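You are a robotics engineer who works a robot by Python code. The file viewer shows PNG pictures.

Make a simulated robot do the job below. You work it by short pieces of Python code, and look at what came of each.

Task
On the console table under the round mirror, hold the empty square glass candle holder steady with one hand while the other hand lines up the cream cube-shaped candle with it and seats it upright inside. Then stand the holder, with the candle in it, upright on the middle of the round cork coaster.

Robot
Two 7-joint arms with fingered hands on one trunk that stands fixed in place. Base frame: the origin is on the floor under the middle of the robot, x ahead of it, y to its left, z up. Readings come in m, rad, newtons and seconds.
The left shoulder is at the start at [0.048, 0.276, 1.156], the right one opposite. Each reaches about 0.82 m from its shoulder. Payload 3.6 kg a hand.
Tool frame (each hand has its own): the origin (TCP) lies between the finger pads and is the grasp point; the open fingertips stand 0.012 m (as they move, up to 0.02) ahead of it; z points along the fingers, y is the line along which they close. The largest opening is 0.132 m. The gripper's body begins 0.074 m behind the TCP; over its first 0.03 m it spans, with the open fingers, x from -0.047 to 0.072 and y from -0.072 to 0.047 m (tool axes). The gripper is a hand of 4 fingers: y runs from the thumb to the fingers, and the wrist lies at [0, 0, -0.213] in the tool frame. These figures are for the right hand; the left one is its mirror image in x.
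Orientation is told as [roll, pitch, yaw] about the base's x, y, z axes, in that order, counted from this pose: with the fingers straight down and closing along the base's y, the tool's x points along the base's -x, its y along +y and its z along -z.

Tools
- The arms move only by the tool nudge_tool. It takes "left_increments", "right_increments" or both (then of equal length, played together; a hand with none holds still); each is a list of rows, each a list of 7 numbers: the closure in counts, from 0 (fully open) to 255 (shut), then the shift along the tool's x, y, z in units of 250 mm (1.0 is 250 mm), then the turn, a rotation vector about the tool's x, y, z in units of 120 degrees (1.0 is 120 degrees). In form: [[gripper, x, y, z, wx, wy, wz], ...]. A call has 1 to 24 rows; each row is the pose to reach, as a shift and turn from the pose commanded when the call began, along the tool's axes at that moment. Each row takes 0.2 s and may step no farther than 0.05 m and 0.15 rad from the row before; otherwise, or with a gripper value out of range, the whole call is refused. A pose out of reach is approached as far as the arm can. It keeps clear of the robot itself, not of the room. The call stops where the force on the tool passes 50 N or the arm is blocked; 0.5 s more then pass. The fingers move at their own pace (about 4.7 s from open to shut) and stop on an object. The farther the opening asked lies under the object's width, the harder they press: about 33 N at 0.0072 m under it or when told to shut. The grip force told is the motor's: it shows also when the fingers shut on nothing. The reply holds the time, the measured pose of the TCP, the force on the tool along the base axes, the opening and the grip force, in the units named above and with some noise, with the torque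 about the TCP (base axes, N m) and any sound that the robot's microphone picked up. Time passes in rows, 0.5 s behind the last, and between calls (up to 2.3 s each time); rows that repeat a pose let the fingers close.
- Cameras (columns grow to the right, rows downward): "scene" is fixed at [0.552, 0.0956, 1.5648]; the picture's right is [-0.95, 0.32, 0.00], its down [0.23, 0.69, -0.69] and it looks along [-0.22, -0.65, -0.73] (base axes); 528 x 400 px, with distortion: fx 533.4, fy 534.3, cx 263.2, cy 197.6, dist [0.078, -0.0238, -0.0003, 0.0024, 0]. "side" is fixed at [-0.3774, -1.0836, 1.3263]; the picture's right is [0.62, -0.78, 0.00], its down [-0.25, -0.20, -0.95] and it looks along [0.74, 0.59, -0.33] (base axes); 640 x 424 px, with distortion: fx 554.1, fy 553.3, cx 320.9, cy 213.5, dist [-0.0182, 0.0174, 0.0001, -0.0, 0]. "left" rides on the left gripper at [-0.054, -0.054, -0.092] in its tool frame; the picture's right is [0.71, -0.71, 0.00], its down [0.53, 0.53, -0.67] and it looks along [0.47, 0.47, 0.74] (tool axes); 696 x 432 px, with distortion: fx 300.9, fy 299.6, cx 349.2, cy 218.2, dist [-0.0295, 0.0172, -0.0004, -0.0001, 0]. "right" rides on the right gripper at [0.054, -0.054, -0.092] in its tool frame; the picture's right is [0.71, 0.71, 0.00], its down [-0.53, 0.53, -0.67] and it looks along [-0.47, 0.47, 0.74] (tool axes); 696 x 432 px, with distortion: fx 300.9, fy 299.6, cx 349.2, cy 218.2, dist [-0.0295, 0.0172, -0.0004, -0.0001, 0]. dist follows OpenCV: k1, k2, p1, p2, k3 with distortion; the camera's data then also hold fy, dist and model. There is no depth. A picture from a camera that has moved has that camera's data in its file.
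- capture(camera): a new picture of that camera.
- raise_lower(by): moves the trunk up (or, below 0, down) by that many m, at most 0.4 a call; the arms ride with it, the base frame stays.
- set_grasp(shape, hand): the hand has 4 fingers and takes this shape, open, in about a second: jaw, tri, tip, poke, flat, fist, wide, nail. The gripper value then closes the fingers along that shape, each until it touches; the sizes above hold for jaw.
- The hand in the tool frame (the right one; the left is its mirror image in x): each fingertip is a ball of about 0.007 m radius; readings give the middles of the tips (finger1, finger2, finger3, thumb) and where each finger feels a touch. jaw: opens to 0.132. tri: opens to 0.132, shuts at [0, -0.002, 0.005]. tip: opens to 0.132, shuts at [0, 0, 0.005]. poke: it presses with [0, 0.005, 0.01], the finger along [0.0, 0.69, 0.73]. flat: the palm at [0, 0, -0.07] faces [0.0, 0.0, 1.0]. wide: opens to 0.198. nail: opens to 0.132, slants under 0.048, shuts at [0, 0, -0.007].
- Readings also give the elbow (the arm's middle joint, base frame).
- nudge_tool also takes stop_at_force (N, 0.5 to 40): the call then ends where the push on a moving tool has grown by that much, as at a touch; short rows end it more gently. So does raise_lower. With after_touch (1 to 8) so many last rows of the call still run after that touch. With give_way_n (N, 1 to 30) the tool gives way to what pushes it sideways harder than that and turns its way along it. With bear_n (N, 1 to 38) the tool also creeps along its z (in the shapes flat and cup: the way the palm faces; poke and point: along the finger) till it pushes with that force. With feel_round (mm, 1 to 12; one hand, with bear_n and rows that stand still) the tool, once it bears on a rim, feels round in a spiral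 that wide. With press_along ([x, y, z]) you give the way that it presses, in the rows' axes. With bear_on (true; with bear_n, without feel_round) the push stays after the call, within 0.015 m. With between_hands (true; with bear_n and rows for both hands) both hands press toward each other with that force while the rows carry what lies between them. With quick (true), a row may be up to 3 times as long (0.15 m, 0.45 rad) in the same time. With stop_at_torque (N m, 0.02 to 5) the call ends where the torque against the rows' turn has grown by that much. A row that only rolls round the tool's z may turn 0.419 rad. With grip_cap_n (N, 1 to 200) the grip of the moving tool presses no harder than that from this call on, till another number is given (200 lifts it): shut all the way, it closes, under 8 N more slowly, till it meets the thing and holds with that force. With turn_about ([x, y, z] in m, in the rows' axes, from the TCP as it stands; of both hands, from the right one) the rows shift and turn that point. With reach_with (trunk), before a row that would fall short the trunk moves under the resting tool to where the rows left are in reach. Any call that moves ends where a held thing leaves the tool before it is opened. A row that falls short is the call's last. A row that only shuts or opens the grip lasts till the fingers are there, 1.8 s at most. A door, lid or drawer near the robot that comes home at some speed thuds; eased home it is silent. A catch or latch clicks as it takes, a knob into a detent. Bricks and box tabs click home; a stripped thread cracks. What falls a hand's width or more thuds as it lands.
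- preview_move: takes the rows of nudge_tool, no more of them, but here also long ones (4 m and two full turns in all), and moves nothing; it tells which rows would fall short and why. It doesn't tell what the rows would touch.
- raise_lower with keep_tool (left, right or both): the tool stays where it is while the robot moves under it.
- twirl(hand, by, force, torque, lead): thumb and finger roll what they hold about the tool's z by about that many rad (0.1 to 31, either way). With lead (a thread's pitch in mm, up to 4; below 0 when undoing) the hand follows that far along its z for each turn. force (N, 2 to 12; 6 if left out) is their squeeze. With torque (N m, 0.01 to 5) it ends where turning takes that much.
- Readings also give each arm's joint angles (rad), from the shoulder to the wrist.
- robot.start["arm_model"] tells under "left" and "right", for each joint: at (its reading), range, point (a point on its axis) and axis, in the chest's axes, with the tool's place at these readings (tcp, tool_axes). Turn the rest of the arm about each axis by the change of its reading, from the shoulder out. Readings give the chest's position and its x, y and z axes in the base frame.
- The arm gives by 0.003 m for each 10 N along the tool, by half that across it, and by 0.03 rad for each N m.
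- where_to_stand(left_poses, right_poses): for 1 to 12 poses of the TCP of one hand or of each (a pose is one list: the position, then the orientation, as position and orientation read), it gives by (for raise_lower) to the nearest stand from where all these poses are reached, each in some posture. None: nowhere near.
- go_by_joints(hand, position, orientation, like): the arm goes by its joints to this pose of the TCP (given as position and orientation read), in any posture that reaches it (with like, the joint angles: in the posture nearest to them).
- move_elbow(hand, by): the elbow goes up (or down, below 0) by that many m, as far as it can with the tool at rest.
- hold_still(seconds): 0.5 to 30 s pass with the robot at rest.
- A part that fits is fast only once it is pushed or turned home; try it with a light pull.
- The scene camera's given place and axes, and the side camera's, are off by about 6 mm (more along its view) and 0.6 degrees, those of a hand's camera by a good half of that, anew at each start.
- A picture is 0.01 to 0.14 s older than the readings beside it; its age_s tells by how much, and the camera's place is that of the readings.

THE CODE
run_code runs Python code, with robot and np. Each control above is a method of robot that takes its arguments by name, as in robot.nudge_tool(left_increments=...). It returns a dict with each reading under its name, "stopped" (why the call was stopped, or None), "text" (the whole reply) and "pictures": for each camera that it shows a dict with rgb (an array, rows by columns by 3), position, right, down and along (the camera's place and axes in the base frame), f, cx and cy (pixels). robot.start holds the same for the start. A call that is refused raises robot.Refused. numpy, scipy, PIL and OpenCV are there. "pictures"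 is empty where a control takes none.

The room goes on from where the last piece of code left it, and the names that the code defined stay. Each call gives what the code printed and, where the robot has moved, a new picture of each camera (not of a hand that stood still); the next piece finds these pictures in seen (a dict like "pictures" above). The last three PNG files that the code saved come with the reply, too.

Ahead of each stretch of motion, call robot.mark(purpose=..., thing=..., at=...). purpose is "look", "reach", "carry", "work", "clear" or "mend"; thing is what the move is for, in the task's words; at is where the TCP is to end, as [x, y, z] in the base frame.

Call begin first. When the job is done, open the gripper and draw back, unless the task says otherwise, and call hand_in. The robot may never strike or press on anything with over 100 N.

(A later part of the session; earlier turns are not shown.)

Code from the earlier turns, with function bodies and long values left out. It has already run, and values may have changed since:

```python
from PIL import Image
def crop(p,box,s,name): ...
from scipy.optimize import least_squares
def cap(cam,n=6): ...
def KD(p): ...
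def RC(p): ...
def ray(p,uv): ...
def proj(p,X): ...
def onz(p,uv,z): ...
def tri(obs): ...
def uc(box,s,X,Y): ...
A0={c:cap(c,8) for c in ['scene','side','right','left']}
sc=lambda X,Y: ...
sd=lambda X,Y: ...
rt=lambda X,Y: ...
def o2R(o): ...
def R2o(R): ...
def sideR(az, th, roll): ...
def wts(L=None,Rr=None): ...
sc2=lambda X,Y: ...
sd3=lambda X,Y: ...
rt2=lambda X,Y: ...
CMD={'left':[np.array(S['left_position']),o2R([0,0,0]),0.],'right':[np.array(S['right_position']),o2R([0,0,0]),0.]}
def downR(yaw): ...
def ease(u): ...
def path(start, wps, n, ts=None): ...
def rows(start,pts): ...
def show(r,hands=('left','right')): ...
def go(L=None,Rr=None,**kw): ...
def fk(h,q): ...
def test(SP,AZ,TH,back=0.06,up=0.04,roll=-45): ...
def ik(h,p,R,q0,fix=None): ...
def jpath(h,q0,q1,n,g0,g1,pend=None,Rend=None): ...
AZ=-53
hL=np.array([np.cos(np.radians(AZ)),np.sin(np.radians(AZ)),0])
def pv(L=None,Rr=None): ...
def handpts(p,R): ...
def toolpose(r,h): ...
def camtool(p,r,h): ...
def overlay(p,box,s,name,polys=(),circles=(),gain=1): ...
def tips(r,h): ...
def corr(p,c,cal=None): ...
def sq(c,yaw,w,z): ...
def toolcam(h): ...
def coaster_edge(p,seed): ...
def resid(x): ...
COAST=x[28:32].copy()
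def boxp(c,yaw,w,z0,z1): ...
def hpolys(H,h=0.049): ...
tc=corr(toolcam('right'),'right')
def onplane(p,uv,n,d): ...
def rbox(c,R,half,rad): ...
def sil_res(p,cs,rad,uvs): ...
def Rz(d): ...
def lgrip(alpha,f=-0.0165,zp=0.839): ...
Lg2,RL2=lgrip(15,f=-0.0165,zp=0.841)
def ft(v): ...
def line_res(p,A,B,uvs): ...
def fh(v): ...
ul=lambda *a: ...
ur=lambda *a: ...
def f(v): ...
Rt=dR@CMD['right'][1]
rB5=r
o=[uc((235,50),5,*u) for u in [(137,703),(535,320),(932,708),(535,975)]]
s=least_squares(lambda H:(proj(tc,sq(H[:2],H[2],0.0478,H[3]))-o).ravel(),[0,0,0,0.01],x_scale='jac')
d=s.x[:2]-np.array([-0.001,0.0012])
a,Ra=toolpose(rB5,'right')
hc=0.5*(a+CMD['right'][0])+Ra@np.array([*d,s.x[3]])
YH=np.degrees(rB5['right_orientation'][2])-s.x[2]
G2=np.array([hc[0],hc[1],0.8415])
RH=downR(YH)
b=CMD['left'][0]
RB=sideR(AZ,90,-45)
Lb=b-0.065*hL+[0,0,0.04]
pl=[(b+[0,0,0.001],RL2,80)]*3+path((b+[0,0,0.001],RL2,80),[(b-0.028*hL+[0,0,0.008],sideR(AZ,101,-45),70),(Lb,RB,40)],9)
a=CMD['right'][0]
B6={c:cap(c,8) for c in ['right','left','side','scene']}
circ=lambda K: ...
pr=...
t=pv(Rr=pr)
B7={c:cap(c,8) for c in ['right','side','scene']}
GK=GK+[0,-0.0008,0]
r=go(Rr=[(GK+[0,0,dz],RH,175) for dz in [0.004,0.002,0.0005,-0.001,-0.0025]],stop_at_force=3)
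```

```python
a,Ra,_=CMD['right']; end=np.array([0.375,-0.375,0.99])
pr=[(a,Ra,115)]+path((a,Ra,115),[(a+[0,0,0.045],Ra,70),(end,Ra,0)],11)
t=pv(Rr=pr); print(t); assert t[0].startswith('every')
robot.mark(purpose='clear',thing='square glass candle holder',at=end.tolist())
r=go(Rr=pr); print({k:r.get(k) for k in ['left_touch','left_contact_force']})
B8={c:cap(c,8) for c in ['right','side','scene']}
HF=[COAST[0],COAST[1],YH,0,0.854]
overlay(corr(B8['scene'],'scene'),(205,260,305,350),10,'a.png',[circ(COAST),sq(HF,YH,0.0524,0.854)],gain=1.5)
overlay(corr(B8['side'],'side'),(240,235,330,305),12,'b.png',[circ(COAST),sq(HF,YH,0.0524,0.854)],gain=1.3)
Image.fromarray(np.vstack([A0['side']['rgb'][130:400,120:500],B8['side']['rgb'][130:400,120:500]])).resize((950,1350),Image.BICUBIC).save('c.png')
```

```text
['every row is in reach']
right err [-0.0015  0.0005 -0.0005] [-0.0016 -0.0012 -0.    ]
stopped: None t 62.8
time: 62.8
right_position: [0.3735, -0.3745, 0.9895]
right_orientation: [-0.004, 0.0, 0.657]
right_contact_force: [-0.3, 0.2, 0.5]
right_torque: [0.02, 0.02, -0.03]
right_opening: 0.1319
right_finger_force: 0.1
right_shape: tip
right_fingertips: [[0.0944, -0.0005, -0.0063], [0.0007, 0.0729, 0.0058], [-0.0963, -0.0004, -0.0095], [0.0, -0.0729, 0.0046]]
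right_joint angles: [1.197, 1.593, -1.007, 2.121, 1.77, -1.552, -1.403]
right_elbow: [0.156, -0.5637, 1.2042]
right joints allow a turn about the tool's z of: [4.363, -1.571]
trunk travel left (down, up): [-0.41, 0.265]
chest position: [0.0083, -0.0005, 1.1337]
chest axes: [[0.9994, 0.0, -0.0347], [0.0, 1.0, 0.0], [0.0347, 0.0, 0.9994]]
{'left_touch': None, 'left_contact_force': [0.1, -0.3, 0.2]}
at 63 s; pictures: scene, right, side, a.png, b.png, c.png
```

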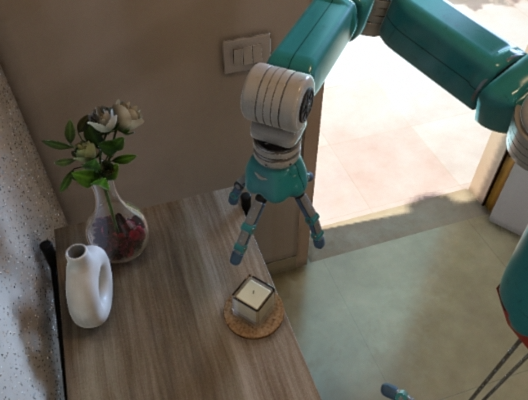

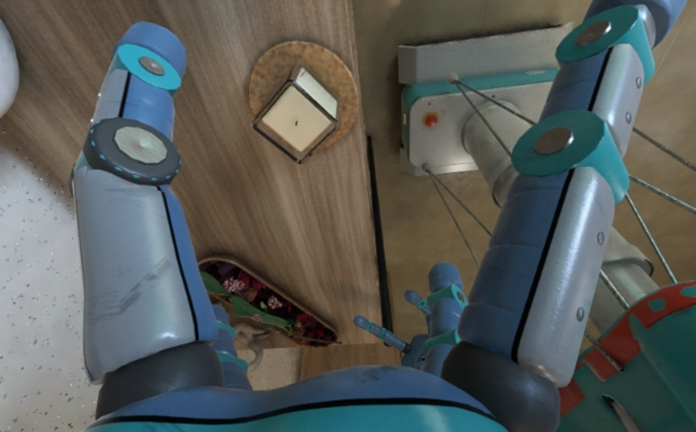

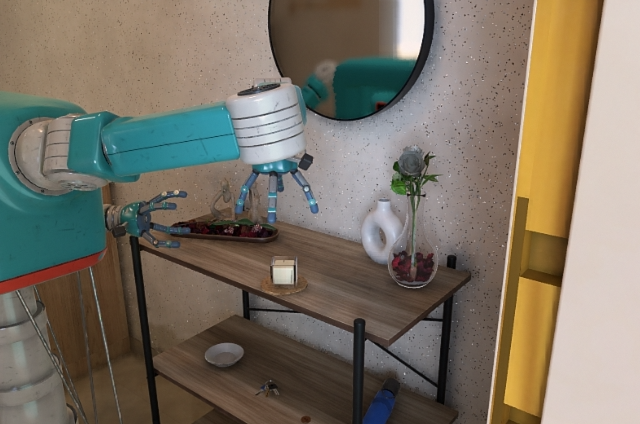

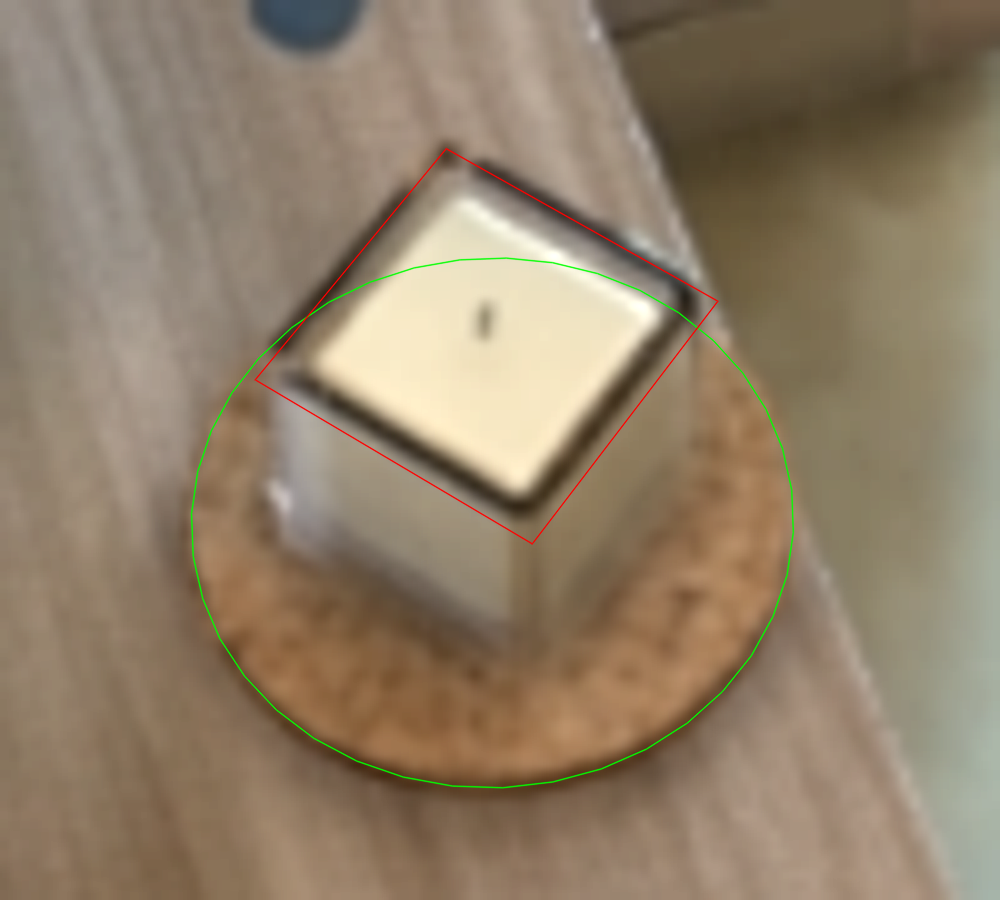

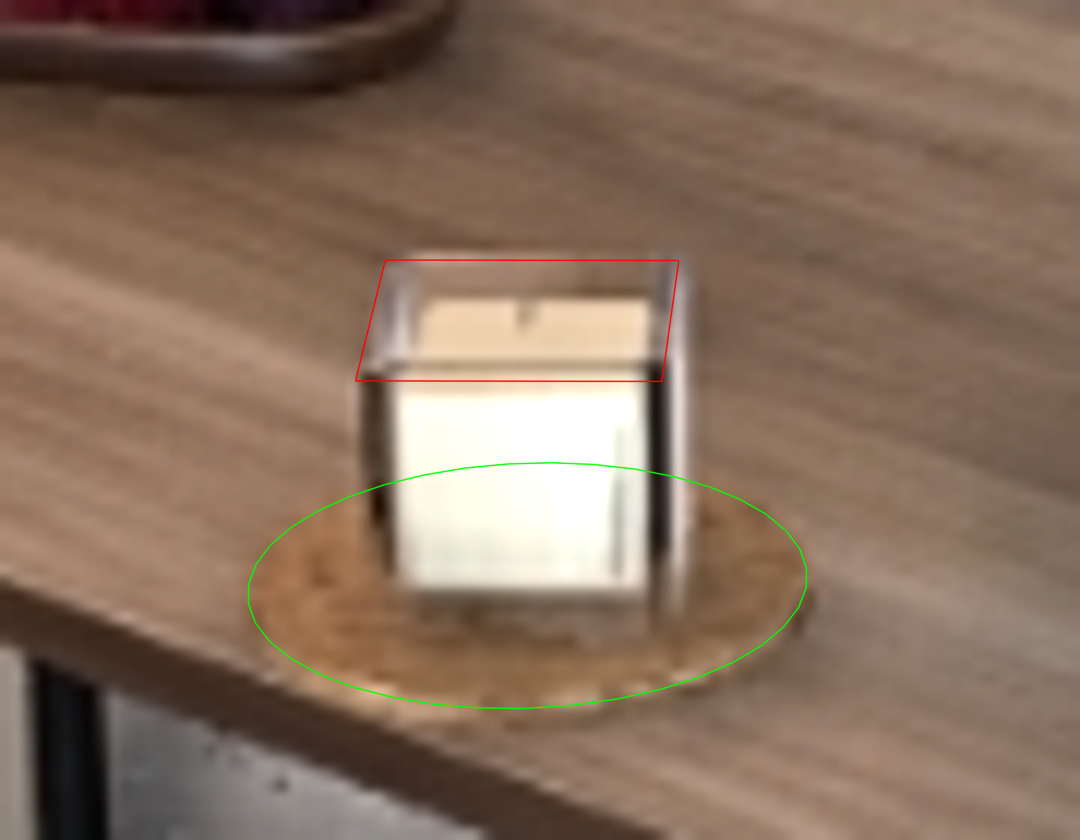

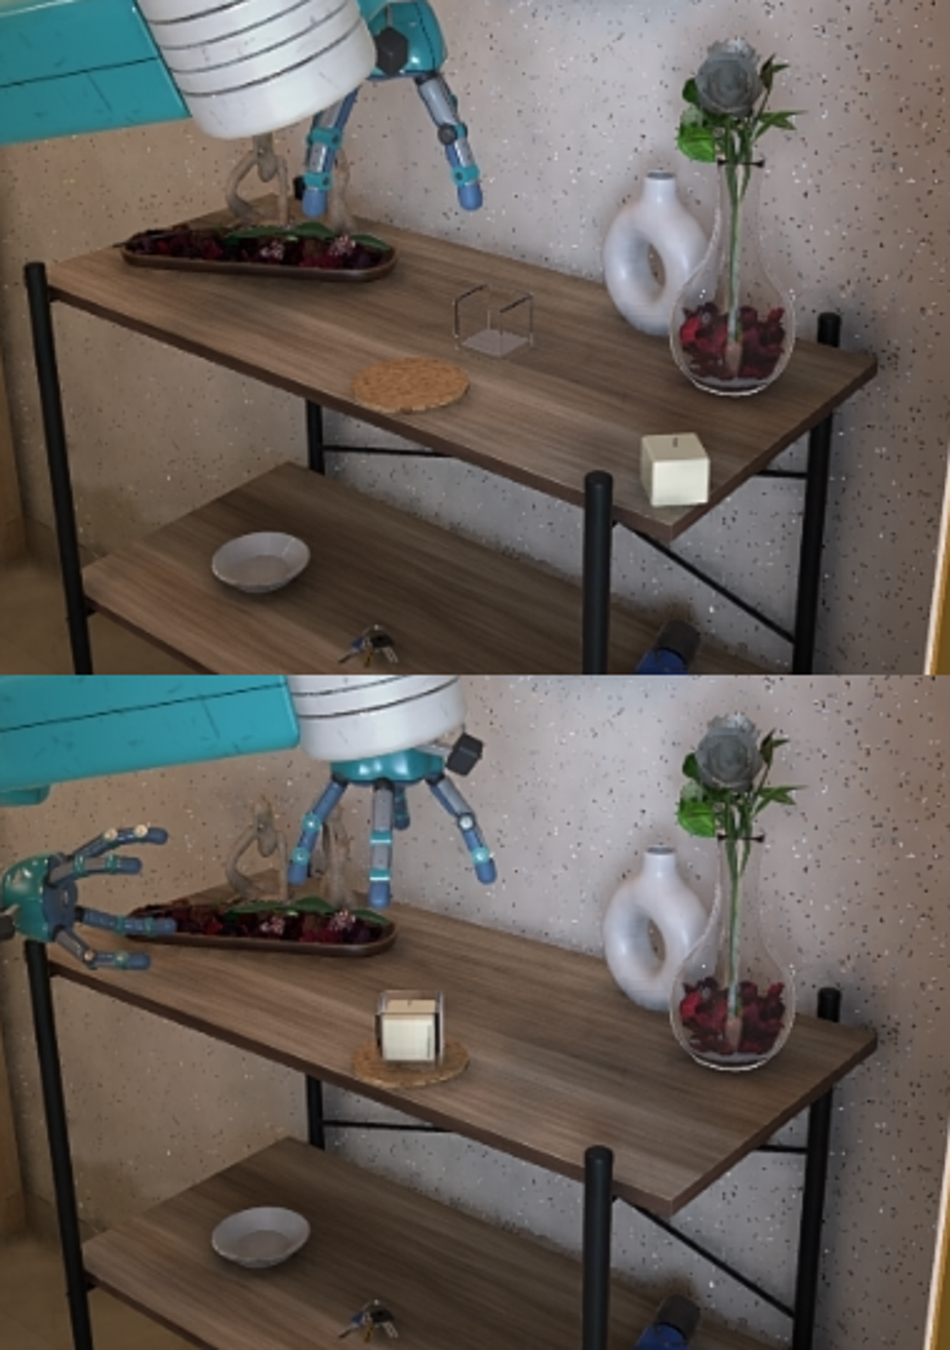

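Request:
hand_in()

```text
Handed in.
```

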